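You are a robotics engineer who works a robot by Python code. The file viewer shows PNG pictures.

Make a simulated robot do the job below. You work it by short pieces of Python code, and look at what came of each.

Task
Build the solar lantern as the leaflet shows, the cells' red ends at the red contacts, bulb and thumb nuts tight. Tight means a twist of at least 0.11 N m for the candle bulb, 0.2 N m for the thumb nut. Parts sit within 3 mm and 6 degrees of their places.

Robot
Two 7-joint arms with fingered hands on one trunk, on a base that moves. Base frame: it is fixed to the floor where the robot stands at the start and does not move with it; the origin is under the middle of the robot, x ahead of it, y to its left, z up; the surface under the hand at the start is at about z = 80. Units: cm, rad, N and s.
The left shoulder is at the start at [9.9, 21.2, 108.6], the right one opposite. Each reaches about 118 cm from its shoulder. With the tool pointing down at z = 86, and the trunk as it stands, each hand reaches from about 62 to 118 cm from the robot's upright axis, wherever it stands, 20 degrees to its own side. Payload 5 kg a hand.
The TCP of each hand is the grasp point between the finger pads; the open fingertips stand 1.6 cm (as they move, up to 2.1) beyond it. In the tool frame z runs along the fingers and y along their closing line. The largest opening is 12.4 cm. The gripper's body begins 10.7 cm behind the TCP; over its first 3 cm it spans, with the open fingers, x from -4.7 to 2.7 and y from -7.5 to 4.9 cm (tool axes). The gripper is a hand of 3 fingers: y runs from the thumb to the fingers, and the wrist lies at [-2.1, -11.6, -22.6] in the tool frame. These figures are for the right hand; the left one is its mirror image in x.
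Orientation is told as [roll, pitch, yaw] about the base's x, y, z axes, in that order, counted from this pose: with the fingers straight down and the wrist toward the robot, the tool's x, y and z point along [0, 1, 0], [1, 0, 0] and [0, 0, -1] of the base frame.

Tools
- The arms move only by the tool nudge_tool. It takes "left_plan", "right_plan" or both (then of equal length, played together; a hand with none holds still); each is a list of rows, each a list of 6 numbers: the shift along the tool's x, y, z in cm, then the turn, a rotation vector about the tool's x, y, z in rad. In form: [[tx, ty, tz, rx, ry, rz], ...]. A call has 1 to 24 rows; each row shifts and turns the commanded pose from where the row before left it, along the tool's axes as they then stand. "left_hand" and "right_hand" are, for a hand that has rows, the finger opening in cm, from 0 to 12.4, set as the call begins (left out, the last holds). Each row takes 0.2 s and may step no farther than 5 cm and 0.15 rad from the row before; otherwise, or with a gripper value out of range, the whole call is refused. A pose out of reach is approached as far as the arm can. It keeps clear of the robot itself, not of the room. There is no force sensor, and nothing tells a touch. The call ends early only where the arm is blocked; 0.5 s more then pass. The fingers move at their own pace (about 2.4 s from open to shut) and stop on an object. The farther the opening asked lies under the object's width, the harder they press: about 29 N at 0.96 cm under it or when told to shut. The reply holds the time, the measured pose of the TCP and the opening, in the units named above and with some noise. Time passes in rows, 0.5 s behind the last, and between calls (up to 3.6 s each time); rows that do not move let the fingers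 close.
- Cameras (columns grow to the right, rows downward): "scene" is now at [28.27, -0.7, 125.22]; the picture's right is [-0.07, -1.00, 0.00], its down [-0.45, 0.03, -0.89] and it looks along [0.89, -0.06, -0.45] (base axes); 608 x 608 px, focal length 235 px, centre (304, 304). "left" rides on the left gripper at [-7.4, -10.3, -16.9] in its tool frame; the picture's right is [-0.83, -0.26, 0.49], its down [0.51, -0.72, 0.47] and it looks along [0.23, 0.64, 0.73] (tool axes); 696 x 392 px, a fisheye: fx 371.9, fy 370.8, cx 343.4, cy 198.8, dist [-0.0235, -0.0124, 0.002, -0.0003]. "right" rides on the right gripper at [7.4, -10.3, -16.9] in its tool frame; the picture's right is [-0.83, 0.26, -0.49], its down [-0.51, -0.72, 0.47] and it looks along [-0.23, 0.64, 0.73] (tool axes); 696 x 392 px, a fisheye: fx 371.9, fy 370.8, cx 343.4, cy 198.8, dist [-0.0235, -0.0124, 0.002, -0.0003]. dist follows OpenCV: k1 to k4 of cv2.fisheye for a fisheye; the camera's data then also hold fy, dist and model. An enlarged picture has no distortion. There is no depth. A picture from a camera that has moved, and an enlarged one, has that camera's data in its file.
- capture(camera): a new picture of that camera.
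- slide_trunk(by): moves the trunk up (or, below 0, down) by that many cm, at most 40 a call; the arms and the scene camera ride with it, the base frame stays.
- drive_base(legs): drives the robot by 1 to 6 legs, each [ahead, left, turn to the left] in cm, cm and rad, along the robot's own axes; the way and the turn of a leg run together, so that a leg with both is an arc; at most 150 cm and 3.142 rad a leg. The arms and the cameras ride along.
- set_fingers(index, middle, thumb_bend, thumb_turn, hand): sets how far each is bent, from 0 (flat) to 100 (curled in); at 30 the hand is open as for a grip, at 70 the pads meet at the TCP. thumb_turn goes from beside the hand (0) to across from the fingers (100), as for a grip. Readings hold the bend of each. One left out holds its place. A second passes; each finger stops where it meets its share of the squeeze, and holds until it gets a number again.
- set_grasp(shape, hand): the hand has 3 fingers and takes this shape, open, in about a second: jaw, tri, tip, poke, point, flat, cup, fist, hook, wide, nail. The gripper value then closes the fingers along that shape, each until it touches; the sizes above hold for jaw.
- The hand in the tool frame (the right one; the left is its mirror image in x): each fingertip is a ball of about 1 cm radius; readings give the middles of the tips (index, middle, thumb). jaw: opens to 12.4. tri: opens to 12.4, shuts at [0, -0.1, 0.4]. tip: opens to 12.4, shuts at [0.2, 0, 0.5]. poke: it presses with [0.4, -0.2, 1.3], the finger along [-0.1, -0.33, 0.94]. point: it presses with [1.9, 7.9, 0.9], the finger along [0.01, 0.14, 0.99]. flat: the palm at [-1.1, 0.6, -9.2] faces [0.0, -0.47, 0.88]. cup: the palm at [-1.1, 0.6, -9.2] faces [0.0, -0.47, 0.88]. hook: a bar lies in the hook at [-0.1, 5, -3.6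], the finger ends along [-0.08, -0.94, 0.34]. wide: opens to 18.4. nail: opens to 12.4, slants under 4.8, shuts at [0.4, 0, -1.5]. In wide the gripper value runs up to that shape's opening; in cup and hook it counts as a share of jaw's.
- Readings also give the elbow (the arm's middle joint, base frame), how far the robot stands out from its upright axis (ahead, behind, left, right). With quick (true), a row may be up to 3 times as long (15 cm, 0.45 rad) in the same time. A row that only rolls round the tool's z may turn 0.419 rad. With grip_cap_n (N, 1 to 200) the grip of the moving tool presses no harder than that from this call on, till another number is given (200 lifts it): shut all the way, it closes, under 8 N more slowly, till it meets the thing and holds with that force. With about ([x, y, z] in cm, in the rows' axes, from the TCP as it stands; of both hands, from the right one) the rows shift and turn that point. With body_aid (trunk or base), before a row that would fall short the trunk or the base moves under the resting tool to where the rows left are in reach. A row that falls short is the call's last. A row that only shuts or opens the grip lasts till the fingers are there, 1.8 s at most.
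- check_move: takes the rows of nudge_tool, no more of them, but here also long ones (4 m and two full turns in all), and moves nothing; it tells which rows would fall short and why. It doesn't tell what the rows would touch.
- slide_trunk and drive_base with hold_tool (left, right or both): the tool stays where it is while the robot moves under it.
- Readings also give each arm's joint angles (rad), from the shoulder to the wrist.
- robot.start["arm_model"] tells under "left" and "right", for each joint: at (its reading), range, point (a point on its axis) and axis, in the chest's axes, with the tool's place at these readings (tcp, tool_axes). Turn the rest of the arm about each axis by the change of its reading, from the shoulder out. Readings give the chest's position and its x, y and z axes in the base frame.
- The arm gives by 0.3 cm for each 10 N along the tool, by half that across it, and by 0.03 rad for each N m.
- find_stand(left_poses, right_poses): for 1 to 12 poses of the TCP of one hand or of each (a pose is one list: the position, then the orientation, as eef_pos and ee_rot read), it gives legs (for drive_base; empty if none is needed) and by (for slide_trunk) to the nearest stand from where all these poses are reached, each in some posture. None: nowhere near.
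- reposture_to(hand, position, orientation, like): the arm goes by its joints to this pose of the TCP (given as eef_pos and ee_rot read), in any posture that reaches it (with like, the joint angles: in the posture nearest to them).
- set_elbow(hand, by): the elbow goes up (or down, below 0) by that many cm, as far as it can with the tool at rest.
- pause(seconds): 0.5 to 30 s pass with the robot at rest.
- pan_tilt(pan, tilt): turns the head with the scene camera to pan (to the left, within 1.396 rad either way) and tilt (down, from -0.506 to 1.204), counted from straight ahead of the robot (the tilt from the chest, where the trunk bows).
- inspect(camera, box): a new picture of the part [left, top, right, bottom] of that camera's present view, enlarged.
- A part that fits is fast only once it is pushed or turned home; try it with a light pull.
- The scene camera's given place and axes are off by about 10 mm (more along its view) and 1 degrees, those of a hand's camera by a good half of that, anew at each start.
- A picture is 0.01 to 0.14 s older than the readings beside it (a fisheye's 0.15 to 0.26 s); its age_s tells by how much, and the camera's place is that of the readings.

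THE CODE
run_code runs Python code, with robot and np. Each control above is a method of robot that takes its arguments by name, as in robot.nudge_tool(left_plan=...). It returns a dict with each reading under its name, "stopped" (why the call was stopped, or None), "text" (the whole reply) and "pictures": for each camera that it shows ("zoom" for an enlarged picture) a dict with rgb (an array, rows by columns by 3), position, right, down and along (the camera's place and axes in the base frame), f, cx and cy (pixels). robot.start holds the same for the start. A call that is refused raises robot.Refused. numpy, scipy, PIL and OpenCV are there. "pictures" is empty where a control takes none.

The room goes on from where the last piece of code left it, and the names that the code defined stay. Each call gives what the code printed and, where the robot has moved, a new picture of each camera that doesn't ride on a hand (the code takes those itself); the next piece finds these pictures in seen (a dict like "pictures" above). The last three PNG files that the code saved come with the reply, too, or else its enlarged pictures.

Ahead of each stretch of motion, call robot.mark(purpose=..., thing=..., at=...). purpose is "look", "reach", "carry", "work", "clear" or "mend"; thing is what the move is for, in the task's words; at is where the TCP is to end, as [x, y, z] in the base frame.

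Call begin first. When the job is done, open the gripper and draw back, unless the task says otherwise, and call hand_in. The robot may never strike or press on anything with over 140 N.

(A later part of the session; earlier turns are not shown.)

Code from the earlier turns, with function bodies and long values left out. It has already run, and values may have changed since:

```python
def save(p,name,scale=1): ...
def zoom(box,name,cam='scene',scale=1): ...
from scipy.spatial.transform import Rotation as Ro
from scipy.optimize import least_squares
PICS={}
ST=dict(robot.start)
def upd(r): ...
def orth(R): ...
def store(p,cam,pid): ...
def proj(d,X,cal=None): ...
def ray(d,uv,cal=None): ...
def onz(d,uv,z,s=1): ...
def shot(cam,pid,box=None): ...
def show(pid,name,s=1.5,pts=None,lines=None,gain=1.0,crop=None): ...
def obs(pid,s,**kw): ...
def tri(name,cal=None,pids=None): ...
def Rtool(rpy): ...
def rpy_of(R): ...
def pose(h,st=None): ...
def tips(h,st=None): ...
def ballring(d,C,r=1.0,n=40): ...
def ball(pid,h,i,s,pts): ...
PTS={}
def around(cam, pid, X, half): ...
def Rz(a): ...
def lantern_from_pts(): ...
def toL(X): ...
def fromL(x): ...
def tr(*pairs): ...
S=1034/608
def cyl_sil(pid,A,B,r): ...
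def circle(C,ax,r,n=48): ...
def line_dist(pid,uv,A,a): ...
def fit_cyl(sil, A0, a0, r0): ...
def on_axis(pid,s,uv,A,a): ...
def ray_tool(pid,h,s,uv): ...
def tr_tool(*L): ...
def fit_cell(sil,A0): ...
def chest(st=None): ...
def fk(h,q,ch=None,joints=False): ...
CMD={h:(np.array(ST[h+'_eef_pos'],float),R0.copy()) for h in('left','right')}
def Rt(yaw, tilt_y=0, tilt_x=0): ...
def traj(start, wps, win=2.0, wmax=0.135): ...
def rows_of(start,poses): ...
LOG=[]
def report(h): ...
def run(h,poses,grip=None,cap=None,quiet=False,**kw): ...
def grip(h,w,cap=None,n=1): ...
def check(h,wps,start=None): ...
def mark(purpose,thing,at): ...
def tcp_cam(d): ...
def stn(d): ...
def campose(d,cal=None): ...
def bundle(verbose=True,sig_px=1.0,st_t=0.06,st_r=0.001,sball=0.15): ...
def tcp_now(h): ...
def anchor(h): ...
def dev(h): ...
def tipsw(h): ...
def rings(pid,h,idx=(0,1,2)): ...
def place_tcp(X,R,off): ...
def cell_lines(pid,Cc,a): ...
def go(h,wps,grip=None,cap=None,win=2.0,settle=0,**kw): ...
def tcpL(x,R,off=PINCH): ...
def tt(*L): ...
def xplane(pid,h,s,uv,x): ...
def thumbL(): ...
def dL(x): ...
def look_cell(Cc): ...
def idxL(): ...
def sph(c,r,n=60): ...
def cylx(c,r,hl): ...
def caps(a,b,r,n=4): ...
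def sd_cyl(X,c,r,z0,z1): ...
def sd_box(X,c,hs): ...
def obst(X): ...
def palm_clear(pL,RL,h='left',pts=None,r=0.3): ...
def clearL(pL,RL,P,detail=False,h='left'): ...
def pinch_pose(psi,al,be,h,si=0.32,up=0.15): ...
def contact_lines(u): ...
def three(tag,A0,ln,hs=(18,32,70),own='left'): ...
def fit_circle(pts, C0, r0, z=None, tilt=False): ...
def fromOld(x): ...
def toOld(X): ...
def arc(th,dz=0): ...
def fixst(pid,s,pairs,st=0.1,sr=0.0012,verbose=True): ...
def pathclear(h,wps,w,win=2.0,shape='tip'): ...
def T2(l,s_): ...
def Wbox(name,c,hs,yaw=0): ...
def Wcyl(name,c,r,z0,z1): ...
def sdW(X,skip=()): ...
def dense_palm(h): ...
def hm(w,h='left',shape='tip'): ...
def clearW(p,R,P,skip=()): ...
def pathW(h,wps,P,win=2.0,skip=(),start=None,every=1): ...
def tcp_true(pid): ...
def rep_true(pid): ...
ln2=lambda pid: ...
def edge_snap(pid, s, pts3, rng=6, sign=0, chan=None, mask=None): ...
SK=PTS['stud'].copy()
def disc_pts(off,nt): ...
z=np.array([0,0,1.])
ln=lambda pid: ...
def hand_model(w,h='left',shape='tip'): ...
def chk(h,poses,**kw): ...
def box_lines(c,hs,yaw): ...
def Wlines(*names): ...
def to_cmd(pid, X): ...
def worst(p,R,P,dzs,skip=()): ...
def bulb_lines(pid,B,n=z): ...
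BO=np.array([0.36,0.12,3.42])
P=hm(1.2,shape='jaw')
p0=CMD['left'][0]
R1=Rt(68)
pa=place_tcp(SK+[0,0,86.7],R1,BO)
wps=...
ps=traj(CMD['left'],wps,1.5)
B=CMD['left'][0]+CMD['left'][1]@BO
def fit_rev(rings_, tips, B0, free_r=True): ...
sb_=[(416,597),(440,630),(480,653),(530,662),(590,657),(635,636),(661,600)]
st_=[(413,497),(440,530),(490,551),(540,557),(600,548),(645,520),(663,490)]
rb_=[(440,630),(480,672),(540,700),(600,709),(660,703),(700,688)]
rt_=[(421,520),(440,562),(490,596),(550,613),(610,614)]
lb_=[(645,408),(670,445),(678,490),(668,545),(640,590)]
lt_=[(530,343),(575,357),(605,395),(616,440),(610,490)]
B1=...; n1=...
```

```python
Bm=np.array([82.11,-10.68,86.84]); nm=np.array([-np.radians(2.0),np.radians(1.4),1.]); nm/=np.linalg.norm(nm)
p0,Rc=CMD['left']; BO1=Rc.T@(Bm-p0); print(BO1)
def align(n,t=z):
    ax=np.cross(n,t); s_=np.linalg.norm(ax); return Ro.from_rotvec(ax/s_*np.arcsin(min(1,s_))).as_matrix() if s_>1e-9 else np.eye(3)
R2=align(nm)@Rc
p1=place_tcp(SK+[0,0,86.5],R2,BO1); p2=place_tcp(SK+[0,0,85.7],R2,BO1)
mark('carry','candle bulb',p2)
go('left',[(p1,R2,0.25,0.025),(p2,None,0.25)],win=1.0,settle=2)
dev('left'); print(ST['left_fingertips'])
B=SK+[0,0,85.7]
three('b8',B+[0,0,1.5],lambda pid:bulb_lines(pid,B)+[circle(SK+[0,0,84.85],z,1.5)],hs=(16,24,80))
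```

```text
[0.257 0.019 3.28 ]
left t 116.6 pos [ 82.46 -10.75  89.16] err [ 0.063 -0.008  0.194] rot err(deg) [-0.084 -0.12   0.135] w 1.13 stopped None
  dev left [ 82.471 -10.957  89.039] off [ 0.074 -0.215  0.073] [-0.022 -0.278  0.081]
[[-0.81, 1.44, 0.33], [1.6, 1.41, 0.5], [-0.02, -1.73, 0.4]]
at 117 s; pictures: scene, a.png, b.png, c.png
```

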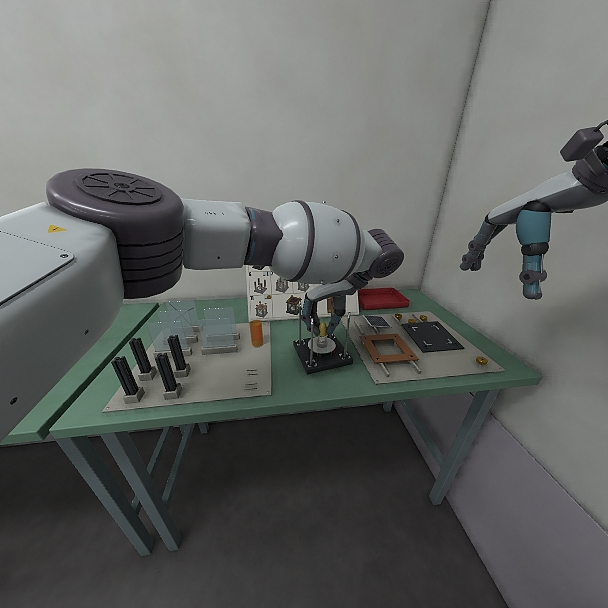

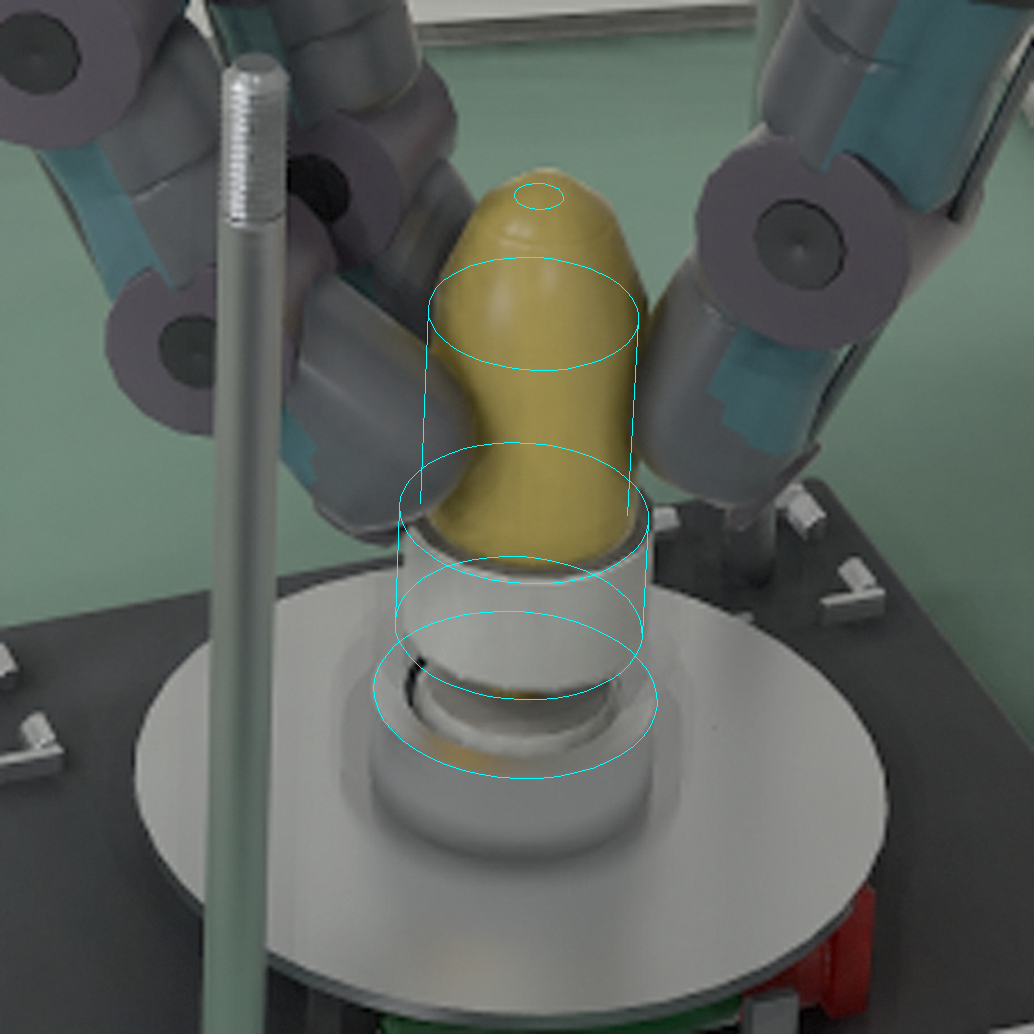

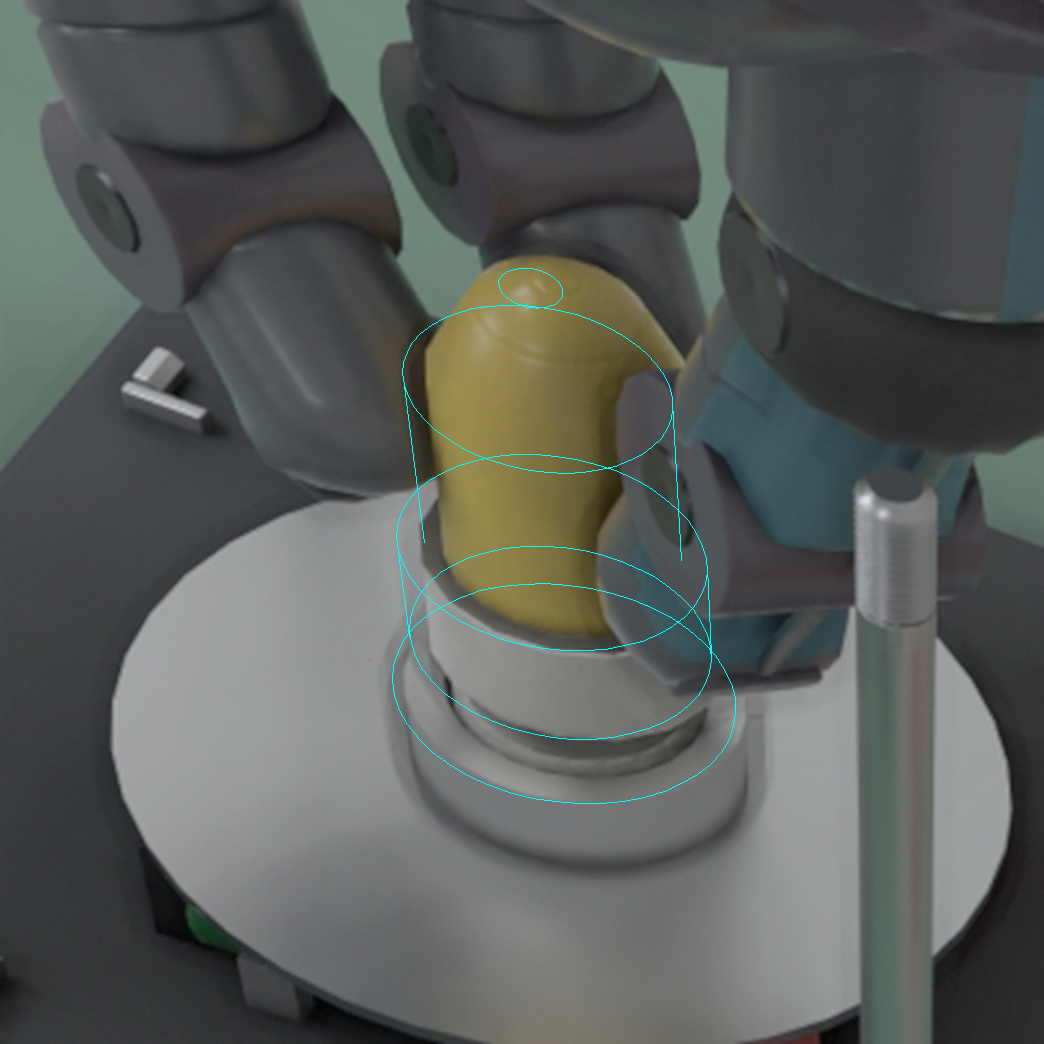

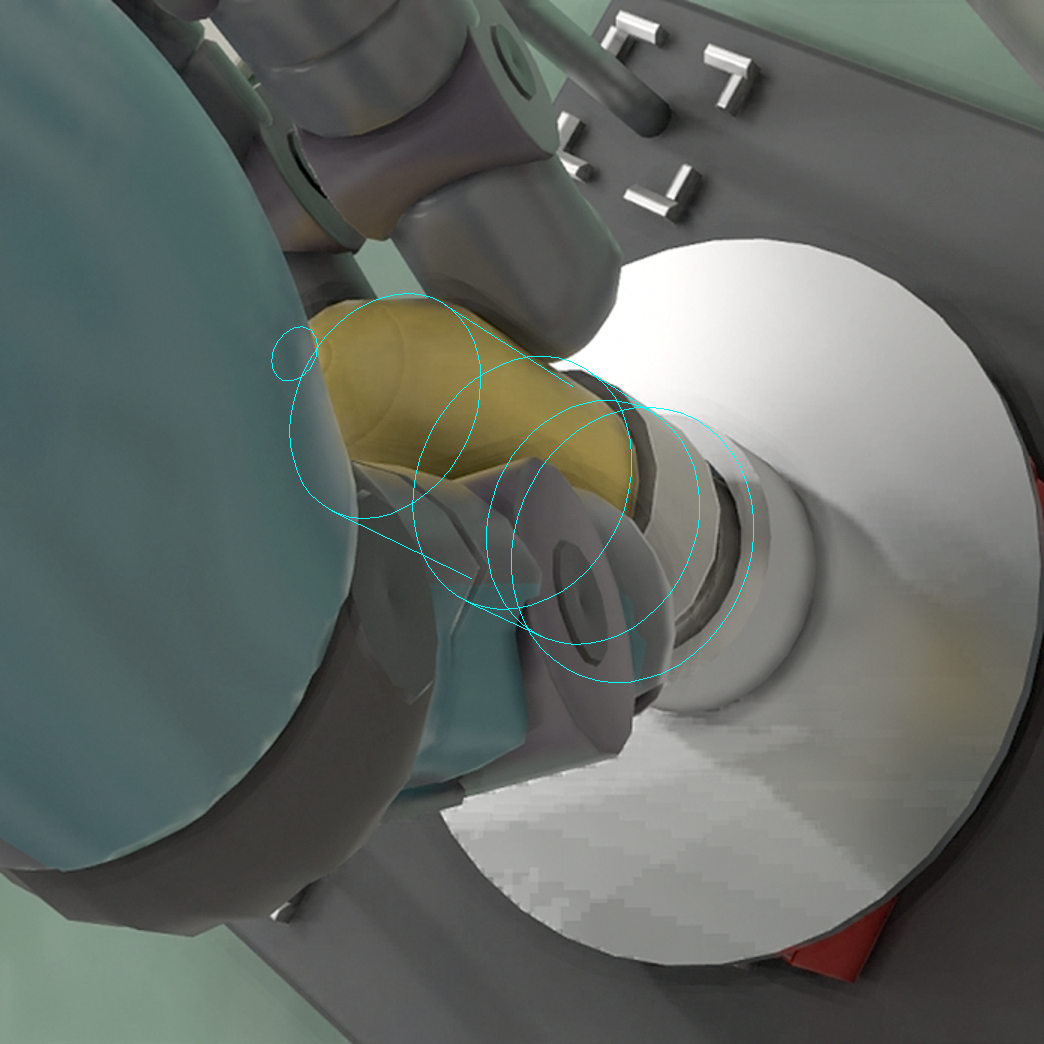

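```python
p2=CMD['left'][0]+[0,0,-0.35]
mark('carry','candle bulb',p2)
go('left',[(p2,None,0.2)],win=1.0,settle=2)
dev('left'); print(ST['left_fingertips'])
B=SK+[0,0,85.4]
around('scene','sb9',B+[0,0,1.8],16); show('sb9','a.png',s=1.7,gain=1.4,lines=bulb_lines('sb9',B)+[circle(SK+[0,0,84.85],z,1.5)])
around('right','rb9',B+[0,0,1.8],24); show('rb9','b.png',s=1.5,gain=1.4,lines=bulb_lines('rb9',B)+[circle(SK+[0,0,84.85],z,1.5)])
```

```text
left t 117.8 pos [ 82.46 -10.82  88.81] err [ 0.063 -0.078  0.194] rot err(deg) [-0.105 -0.173  0.134] w 0.96 stopped None
  dev left [ 82.348 -10.939  88.754] off [-0.048 -0.197  0.137] [ 0.002 -0.286  0.058]
[[-0.92, 1.34, 0.52], [1.6, 1.41, 0.5], [-0.02, -1.73, 0.4]]
at 118 s; pictures: scene, a.png, b.png
```

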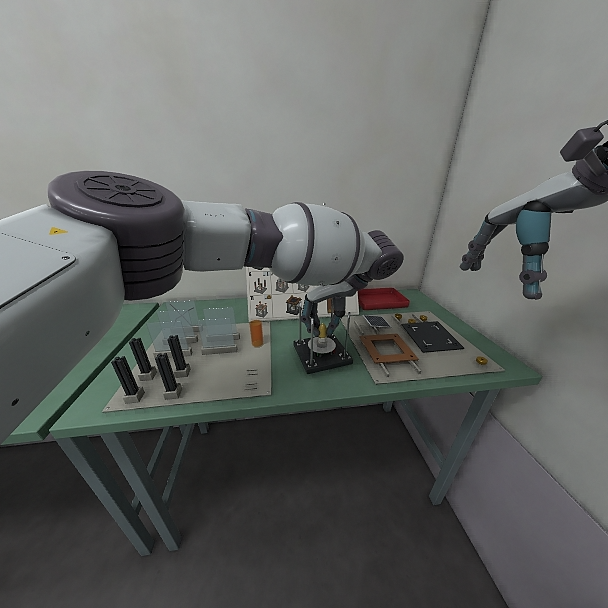

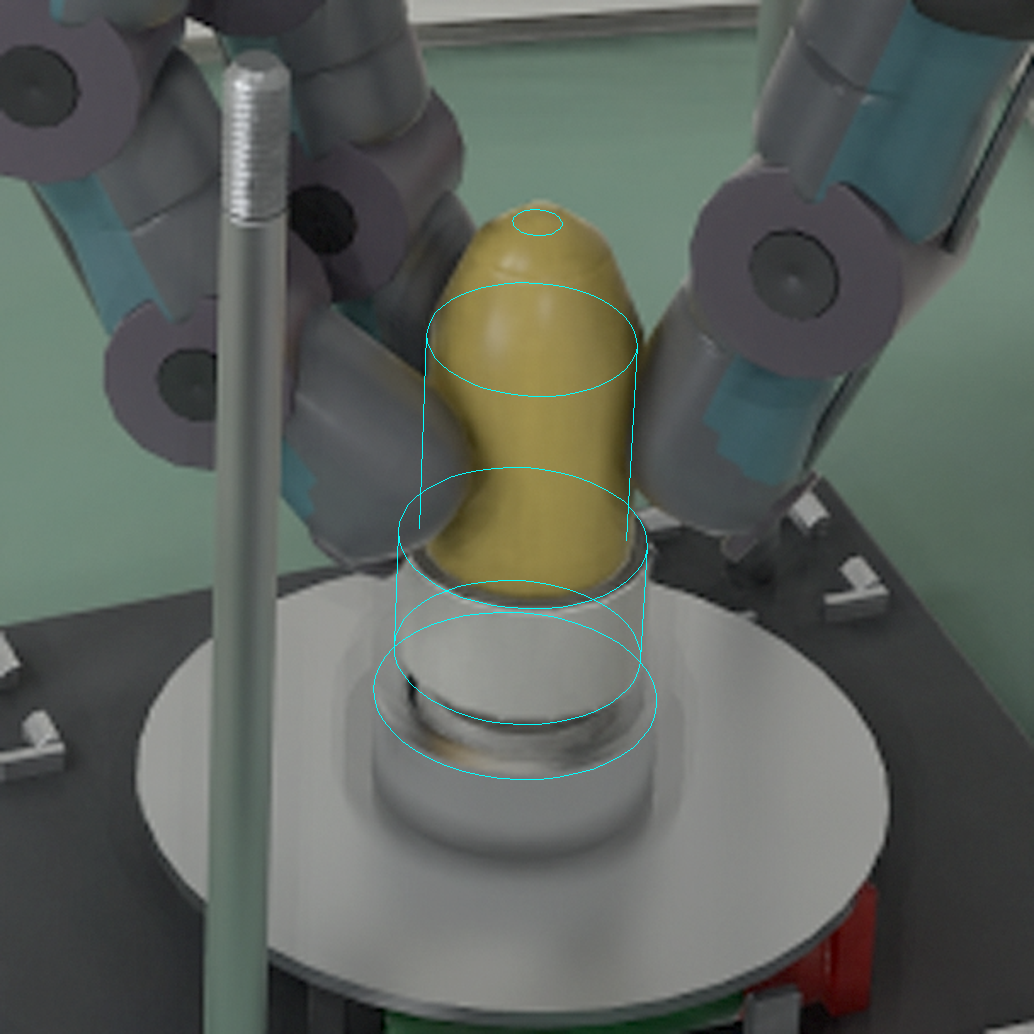

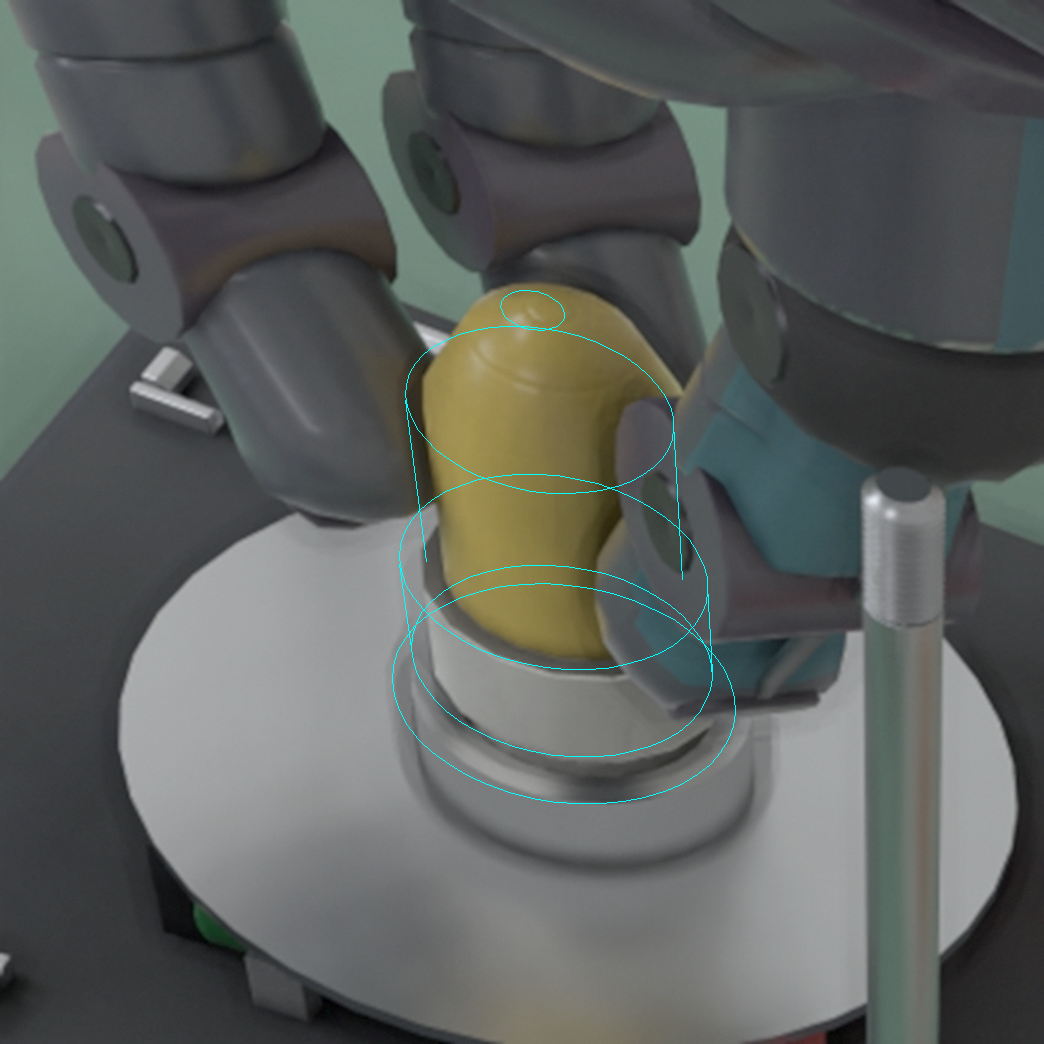

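```python
p2=CMD['left'][0]+[0,0,-0.4]
mark('carry','candle bulb',p2)
go('left',[(p2,None,0.2)],win=1.0,settle=2)
dev('left'); print(ST['left_fingertips'])
B=SK+[0,0,85.1]
around('scene','sb10',B+[0,0,2.1],16); show('sb10','a.png',s=1.7,gain=1.4,lines=bulb_lines('sb10',B)+[circle(SK+[0,0,84.85],z,1.5)])
around('right','rb10',B+[0,0,2.1],24); show('rb10','b.png',s=1.5,gain=1.4,lines=bulb_lines('rb10',B)+[circle(SK+[0,0,84.85],z,1.5)])
```

```text
left t 118.9 pos [ 82.51 -10.73  88.67] err [0.113 0.012 0.454] rot err(deg) [-0.095 -0.301  0.076] w 0.98 stopped None
  dev left [ 82.4   -10.817  88.844] off [ 0.003 -0.075  0.628] [-0.079 -0.315  0.134]
[[-0.78, 1.36, 0.43], [1.6, 1.41, 0.5], [-0.02, -1.73, 0.4]]
at 119 s; pictures: scene, a.png, b.png
```

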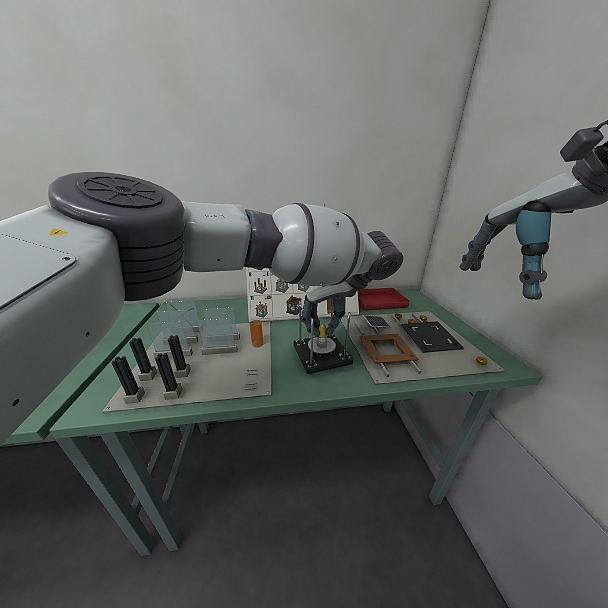

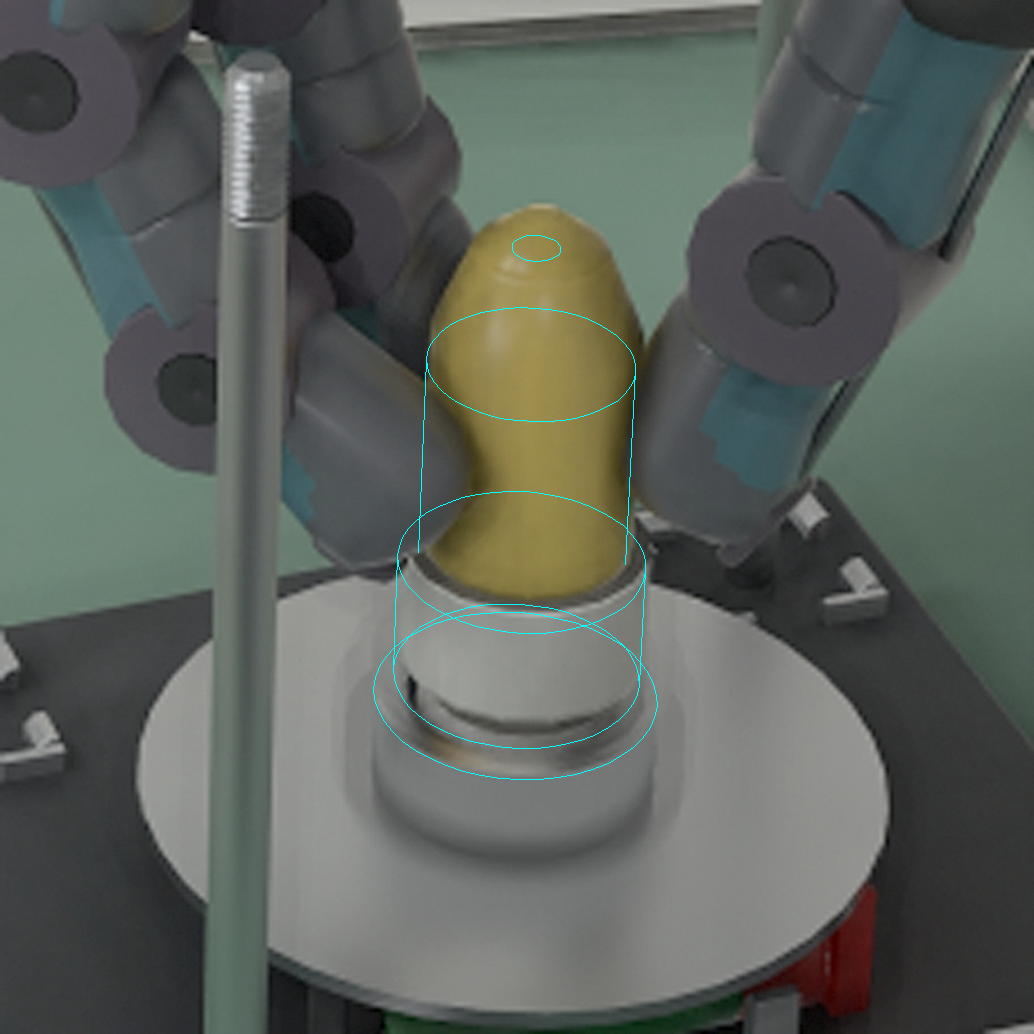

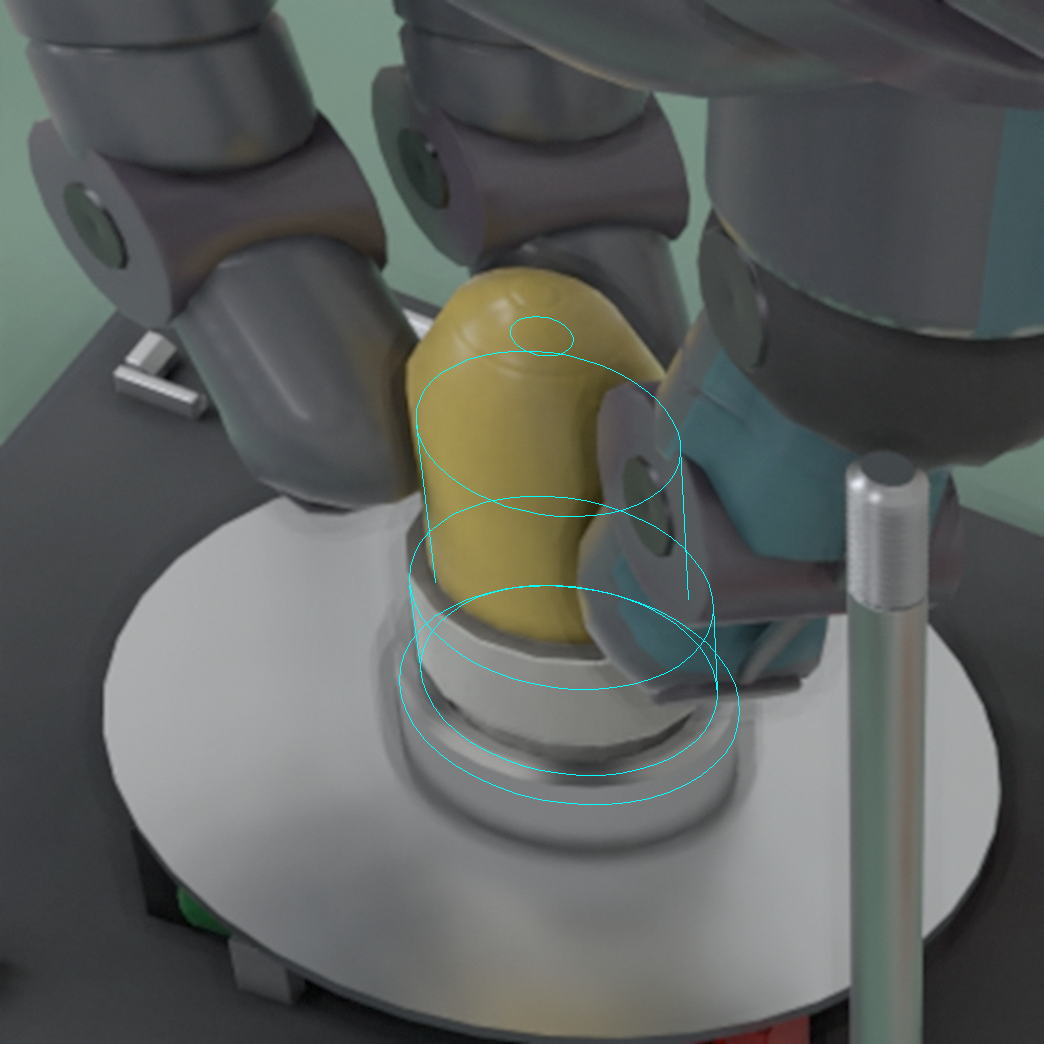

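```python
CMD['left']=(CMD['left'][0]+[0.04,-0.07,0.07],CMD['left'][1])
def turn_poses(h,axis_pt,deg,step=0.147,dz=0,ease=True,start=None):
    p0,R0_=start or CMD[h]; tot=np.radians(deg); n=int(np.ceil(abs(tot)/step+(1 if ease else 0)))
    w=np.ones(n)
    if ease and n>2: w[0]=w[-1]=0.5
    fr=np.cumsum(w)/w.sum(); c=np.array([axis_pt[0],axis_pt[1],0])
    return [(c+Rz(tot*f)@(p0-c)+[0,0,dz*f],Rz(tot*f)@R0_) for f in fr]
ps=turn_poses('left',SK,-192,dz=0.05); print(len(ps))
P=hm(1.0,shape='jaw')
for p,R in ps[::2]:
    d=clearW(p+[0,0,0.1],R,P,('bulb','stud','socket','collar','refl')); ks=sorted(d,key=lambda k:d[k][0])[:2]; print(np.round(p,2),[(k,)+d[k] for k in ks])
chk('left',ps)
```

```text
24
[ 82.42 -10.84  88.29] [('tbase', 0.91, 'rodNR'), ('tdist', 0.97, 'rodNR')]
[ 82.32 -10.93  88.29] [('tbase', 0.44, 'rodNR'), ('tdist', 0.84, 'rodNR')]
[ 82.2  -10.99  88.3 ] [('tdist', 0.68, 'rodNR'), ('tbase', 0.72, 'rodNR')]
[ 82.06 -11.01  88.3 ] [('palm', 1.59, 'rodFR'), ('tbase', 1.61, 'rodNR')]
[ 81.93 -11.    88.3 ] [('iprox', 1.56, 'rodFR'), ('tdist', 1.57, 'rodNL')]
[ 81.8  -10.94  88.31] [('tdist', 0.91, 'rodNL'), ('tbase', 1.28, 'rodNL')]
[ 81.7  -10.86  88.31] [('tbase', 0.57, 'rodNL'), ('tdist', 1.01, 'rodNL')]
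[ 81.63 -10.74  88.32] [('tbase', 0.5, 'rodNL'), ('tdist', 0.51, 'rodNL')]
[ 81.59 -10.61  88.32] [('tbase', 1.29, 'rodNL'), ('tdist', 1.66, 'rodNL')]
[ 81.59 -10.48  88.33] [('iprox', 1.46, 'rodNR'), ('palm', 1.47, 'rodNR')]
[ 81.63 -10.35  88.33] [('tdist', 0.84, 'rodFL'), ('tbase', 1.56, 'rodFL')]
[ 81.71 -10.23  88.34] [('tbase', 0.66, 'rodFL'), ('tdist', 1.05, 'rodFL')]
every row is in reach
left fingertips at the last pose, as now bent (base frame): [[80.2, -10.9, 87.8], [82.2, -12.2, 87.9], [82.7, -8.7, 87.9]]
at 119 s; pictures: scene
```

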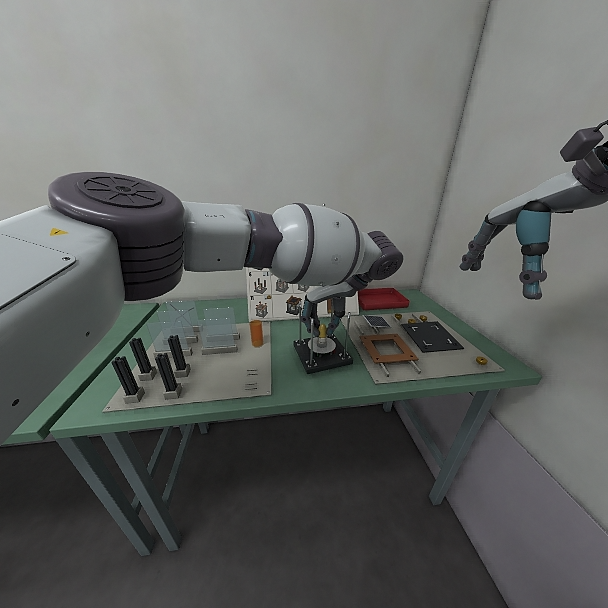

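```python
mark('work','candle bulb',ps[-1][0])
run('left',ps)
dev('left'); print(ST['left_fingertips'],ST['left_elbow'],ST['left_joint angles'])
B=SK+[0,0,85.38]
around('scene','sb11',B+[0,0,1.8],16); show('sb11','a.png',s=1.7,gain=1.4,lines=bulb_lines('sb11',B)+[circle(SK+[0,0,84.85],z,1.5)])
around('right','rb11',B+[0,0,1.8],24); show('rb11','b.png',s=1.5,gain=1.4,lines=bulb_lines('rb11',B)+[circle(SK+[0,0,84.85],z,1.5)])
around('left','lb11',B+[0,0,1.8],80); show('lb11','c.png',s=1.5,gain=1.4)
```

```text
left t 124.1 pos [ 81.88 -10.36  88.51] err [ 0.15  -0.15   0.174] rot err(deg) [-0.452 -0.628  0.203] w 0.95 stopped None
  dev left [ 81.706 -10.333  88.471] off [-0.025 -0.123  0.135] [-0.49  -0.409  0.172]
[[-0.94, 1.32, 0.54], [1.55, 1.45, 0.61], [0.1, -1.82, 0.38]] [57.37, 29.59, 108.41] [2.185, 0.251, -1.48, 1.096, 2.143, -1.431, -1.358]
at 124 s; pictures: scene, a.png, b.png, c.png
```

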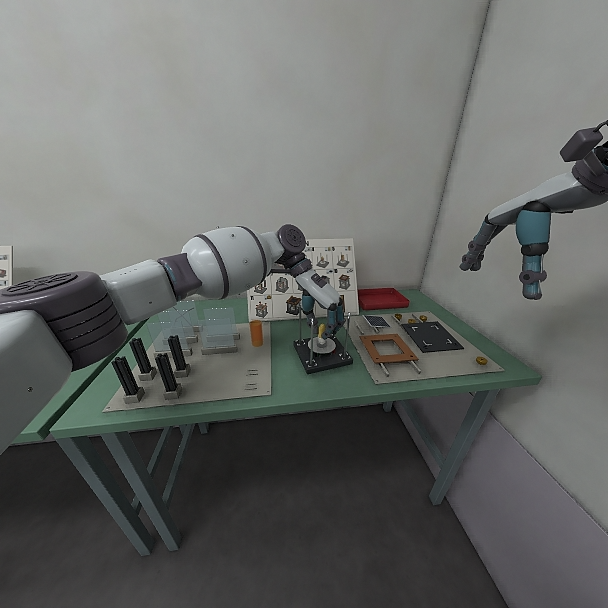

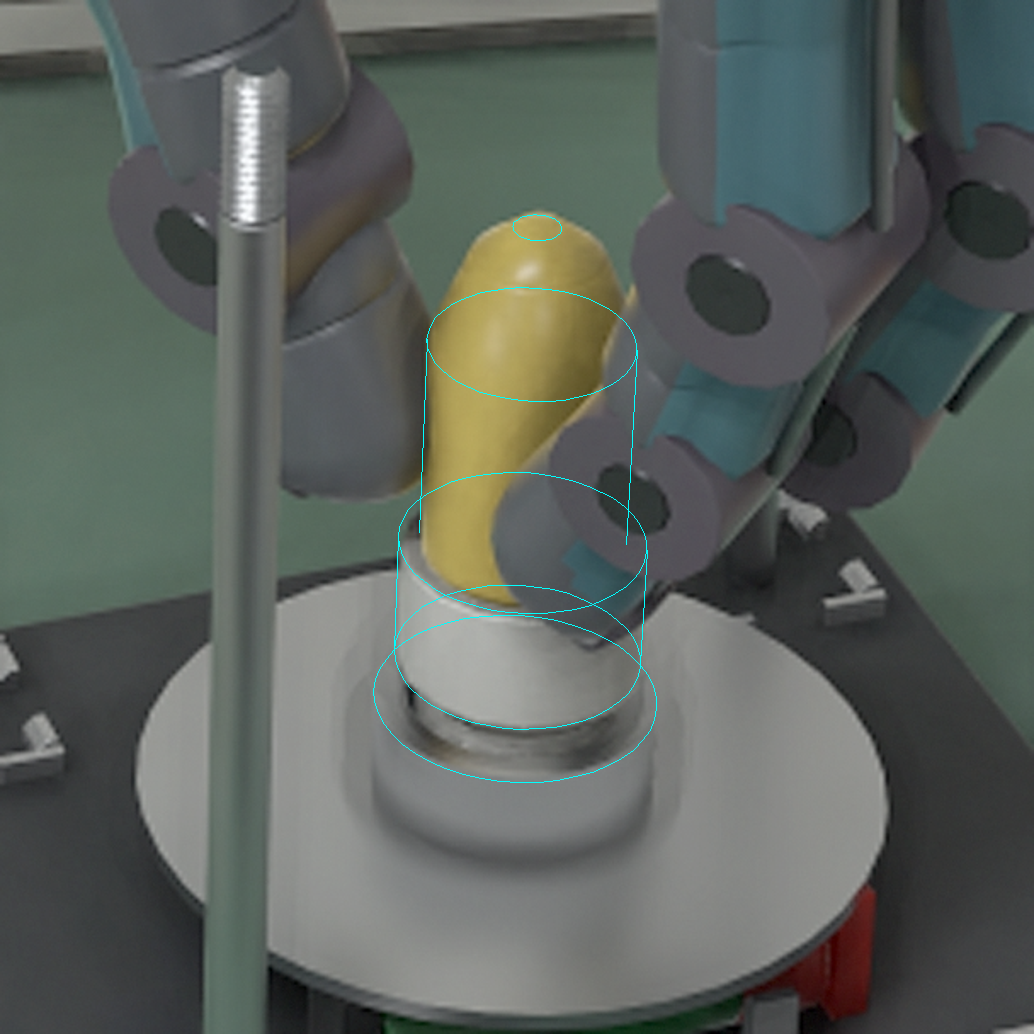

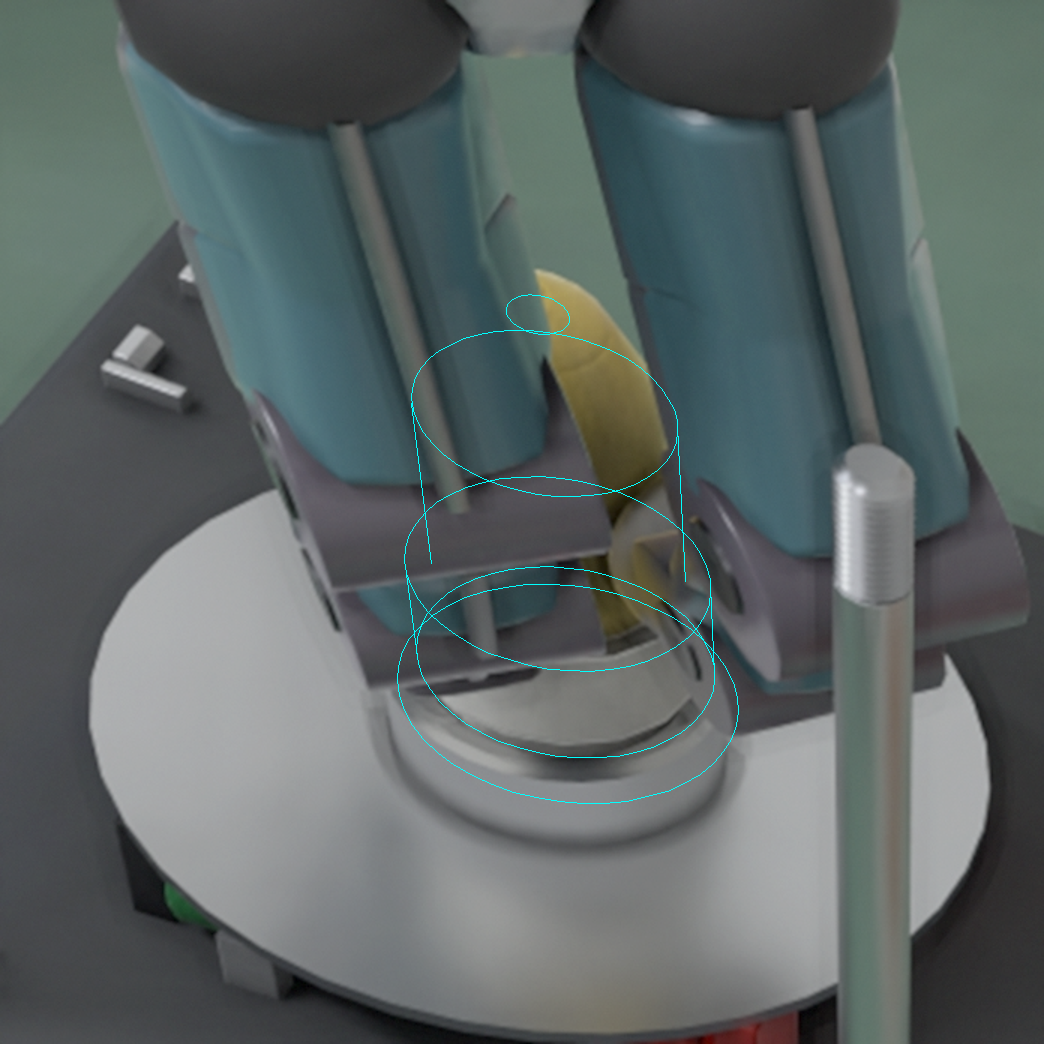

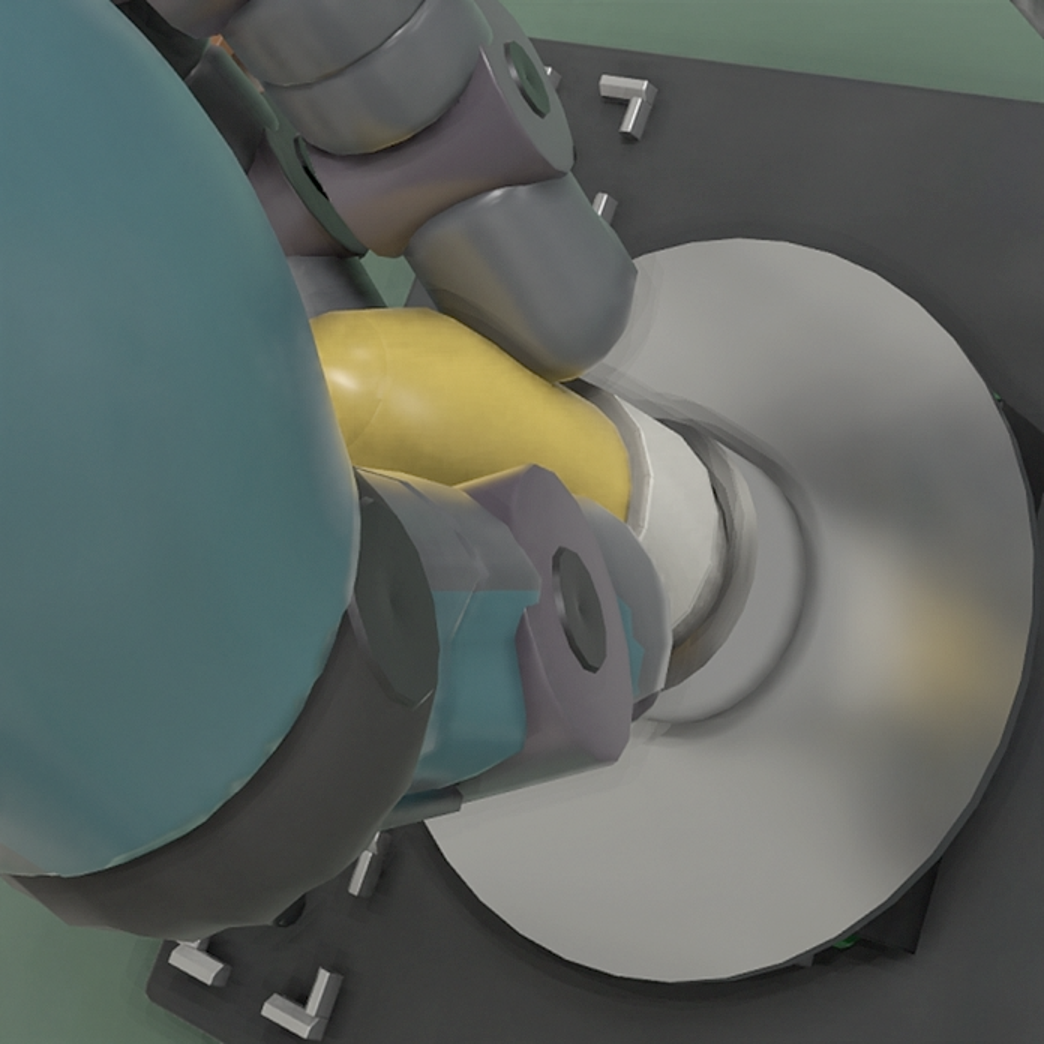

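```python
from scipy.ndimage import map_coordinates,gaussian_filter
def axis_profile(pid,A,zs,off=None):
    im=PICS[pid]['rgb'].astype(float); q=proj(pid,np.array([np.array(A)*[1,1,0]+[0,0,k] for k in zs]))
    return np.stack([map_coordinates(im[...,c],[q[:,1]-0.5,q[:,0]-0.5],order=1) for c in range(3)],-1)
def edge_z(pid,A,z0,z1):
    zs=np.arange(z0,z1,0.005); pr=gaussian_filter(axis_profile(pid,A,zs),(6,0)); g=np.linalg.norm(np.gradient(pr,axis=0),axis=1); return round(zs[g.argmax()],3)
def bulb_h(pid):
    o,_=campose(PICS[pid]); d=(o-SK)*[1,1,0]; d/=np.linalg.norm(d)
    ref=edge_z(pid,SK+4.0*d,83.62,83.95)
    return dict(top=edge_z(pid,SK,90.2,91.3),rim=edge_z(pid,SK+1.3*d,86.2,87.2),disc=ref,rod=edge_z(pid,PTS['tNL'],96.2,96.7))
for pid in('sb9','sb10','sb11'): print(pid,bulb_h(pid))
JC=np.array([0.42,0.1,0.45])
for hgt in(2.9,3.3,3.5):
    P=hm(2.8,shape='jaw'); m=[]
    for yaw in range(-30,70,5):
        R=Rt(yaw); d=clearW(place_tcp(SK+[0,0,85.0+hgt],R,JC),R,P,('bulb','stud','socket','collar','refl')); k=min(d,key=lambda k:d[k][0]); m.append((d[k][0],k,yaw))
    print(hgt,min(m))
```

```text
sb9 {'top': np.float64(90.905), 'rim': np.float64(86.865), 'disc': np.float64(83.825), 'rod': np.float64(96.39)}
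sb10 {'top': np.float64(90.945), 'rim': np.float64(86.835), 'disc': np.float64(83.815), 'rod': np.float64(96.395)}
sb11 {'top': np.float64(90.875), 'rim': np.float64(86.79), 'disc': np.float64(83.83), 'rod': np.float64(96.545)}
2.9 (0.44, 'tdist', 40)
3.3 (0.44, 'tdist', 40)
3.5 (0.44, 'tdist', 40)
at 124 s; pictures: none, as the robot has not moved
```

```python
def run_about(h,poses,off,grip=None,cap=None):
    p,R=CMD[h]; rows=[]
    for p2,R2 in poses:
        v=np.r_[R.T@((p2+R2@off)-(p+R@off)),Ro.from_matrix(R.T@R2).as_rotvec()]; v[np.abs(v)<1e-7]=0; rows.append([float(x) for x in v]); p,R=p2,R2
    a={h+'_plan':rows,'about':[float(x) for x in off]}
    if grip is not None: a[h+'_hand']=float(grip)
    if cap is not None: a['grip_cap_n']=float(cap)
    r=upd(robot.nudge_tool(**a)); CMD[h]=(p.copy(),R.copy()); LOG.append((h,CMD[h],dict(ST)))
    if r['stopped']: print(r['text']); CMD[h]=pose(h)
    report(h); return r
def roll_poses(X,off,y0,y1,n):
    w=np.ones(n); w[0]=w[-1]=0.5; ys=y0+(y1-y0)*np.cumsum(w)/w.sum()
    return [(place_tcp(X,Rt(y),off),Rt(y)) for y in ys]
ps=turn_poses('left',SK,-41,dz=-0.02); mark('work','candle bulb',ps[-1][0]); run('left',ps)
G=SK+[0,0,85.33+3.2]
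pv=(place_tcp(G,Rt(-165),JC),Rt(-165))
ps=[CMD['left'],pv]+roll_poses(G,JC,-165,95,22)
mark('work','candle bulb',ps[-1][0])
try: run_about('left',ps,JC,grip=2.8,cap=40)
except robot.Refused as e: print('refused',e)
dev('left'); print(ST['left_fingertips'],ST['left_elbow'],ST['left_joint angles'])
B=SK+[0,0,85.33]
around('scene','sb12',B+[0,0,1.8],16); show('sb12','a.png',s=1.7,gain=1.4,lines=bulb_lines('sb12',B)+[circle(SK+[0,0,84.85],z,1.5)])
around('left','lb12',B+[0,0,1.8],80); show('lb12','c.png',s=1.5,gain=1.4,lines=bulb_lines('lb12',B)+rings('lb12','left'))
print(bulb_h('sb12'))
```

```text
left t 125.8 pos [81.99 -9.99 88.47] err [-0.041  0.092  0.154] rot err(deg) [-0.1  -0.18  0.23] w 1.04 stopped None
left t 132.0 pos [ 82.49 -10.62  89.02] err [ 0.011 -0.009  0.04 ] rot err(deg) [-0.037 -0.233  0.054] w 2.67 stopped None
  dev left [ 82.37  -10.532  89.024] off [-0.109  0.079  0.044] [ 0.104 -0.3    0.123]
[[-0.94, 2.28, 0.55], [1.65, 2.46, 0.47], [0.01, -2.49, 0.47]] [56.89, 14.18, 116.27] [2.384, -0.072, -1.836, 1.033, 1.592, -2.016, 2.677]
{'top': np.float64(90.825), 'rim': np.float64(86.775), 'disc': np.float64(83.825), 'rod': np.float64(96.63)}
at 132 s; pictures: scene, a.png, c.png
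```

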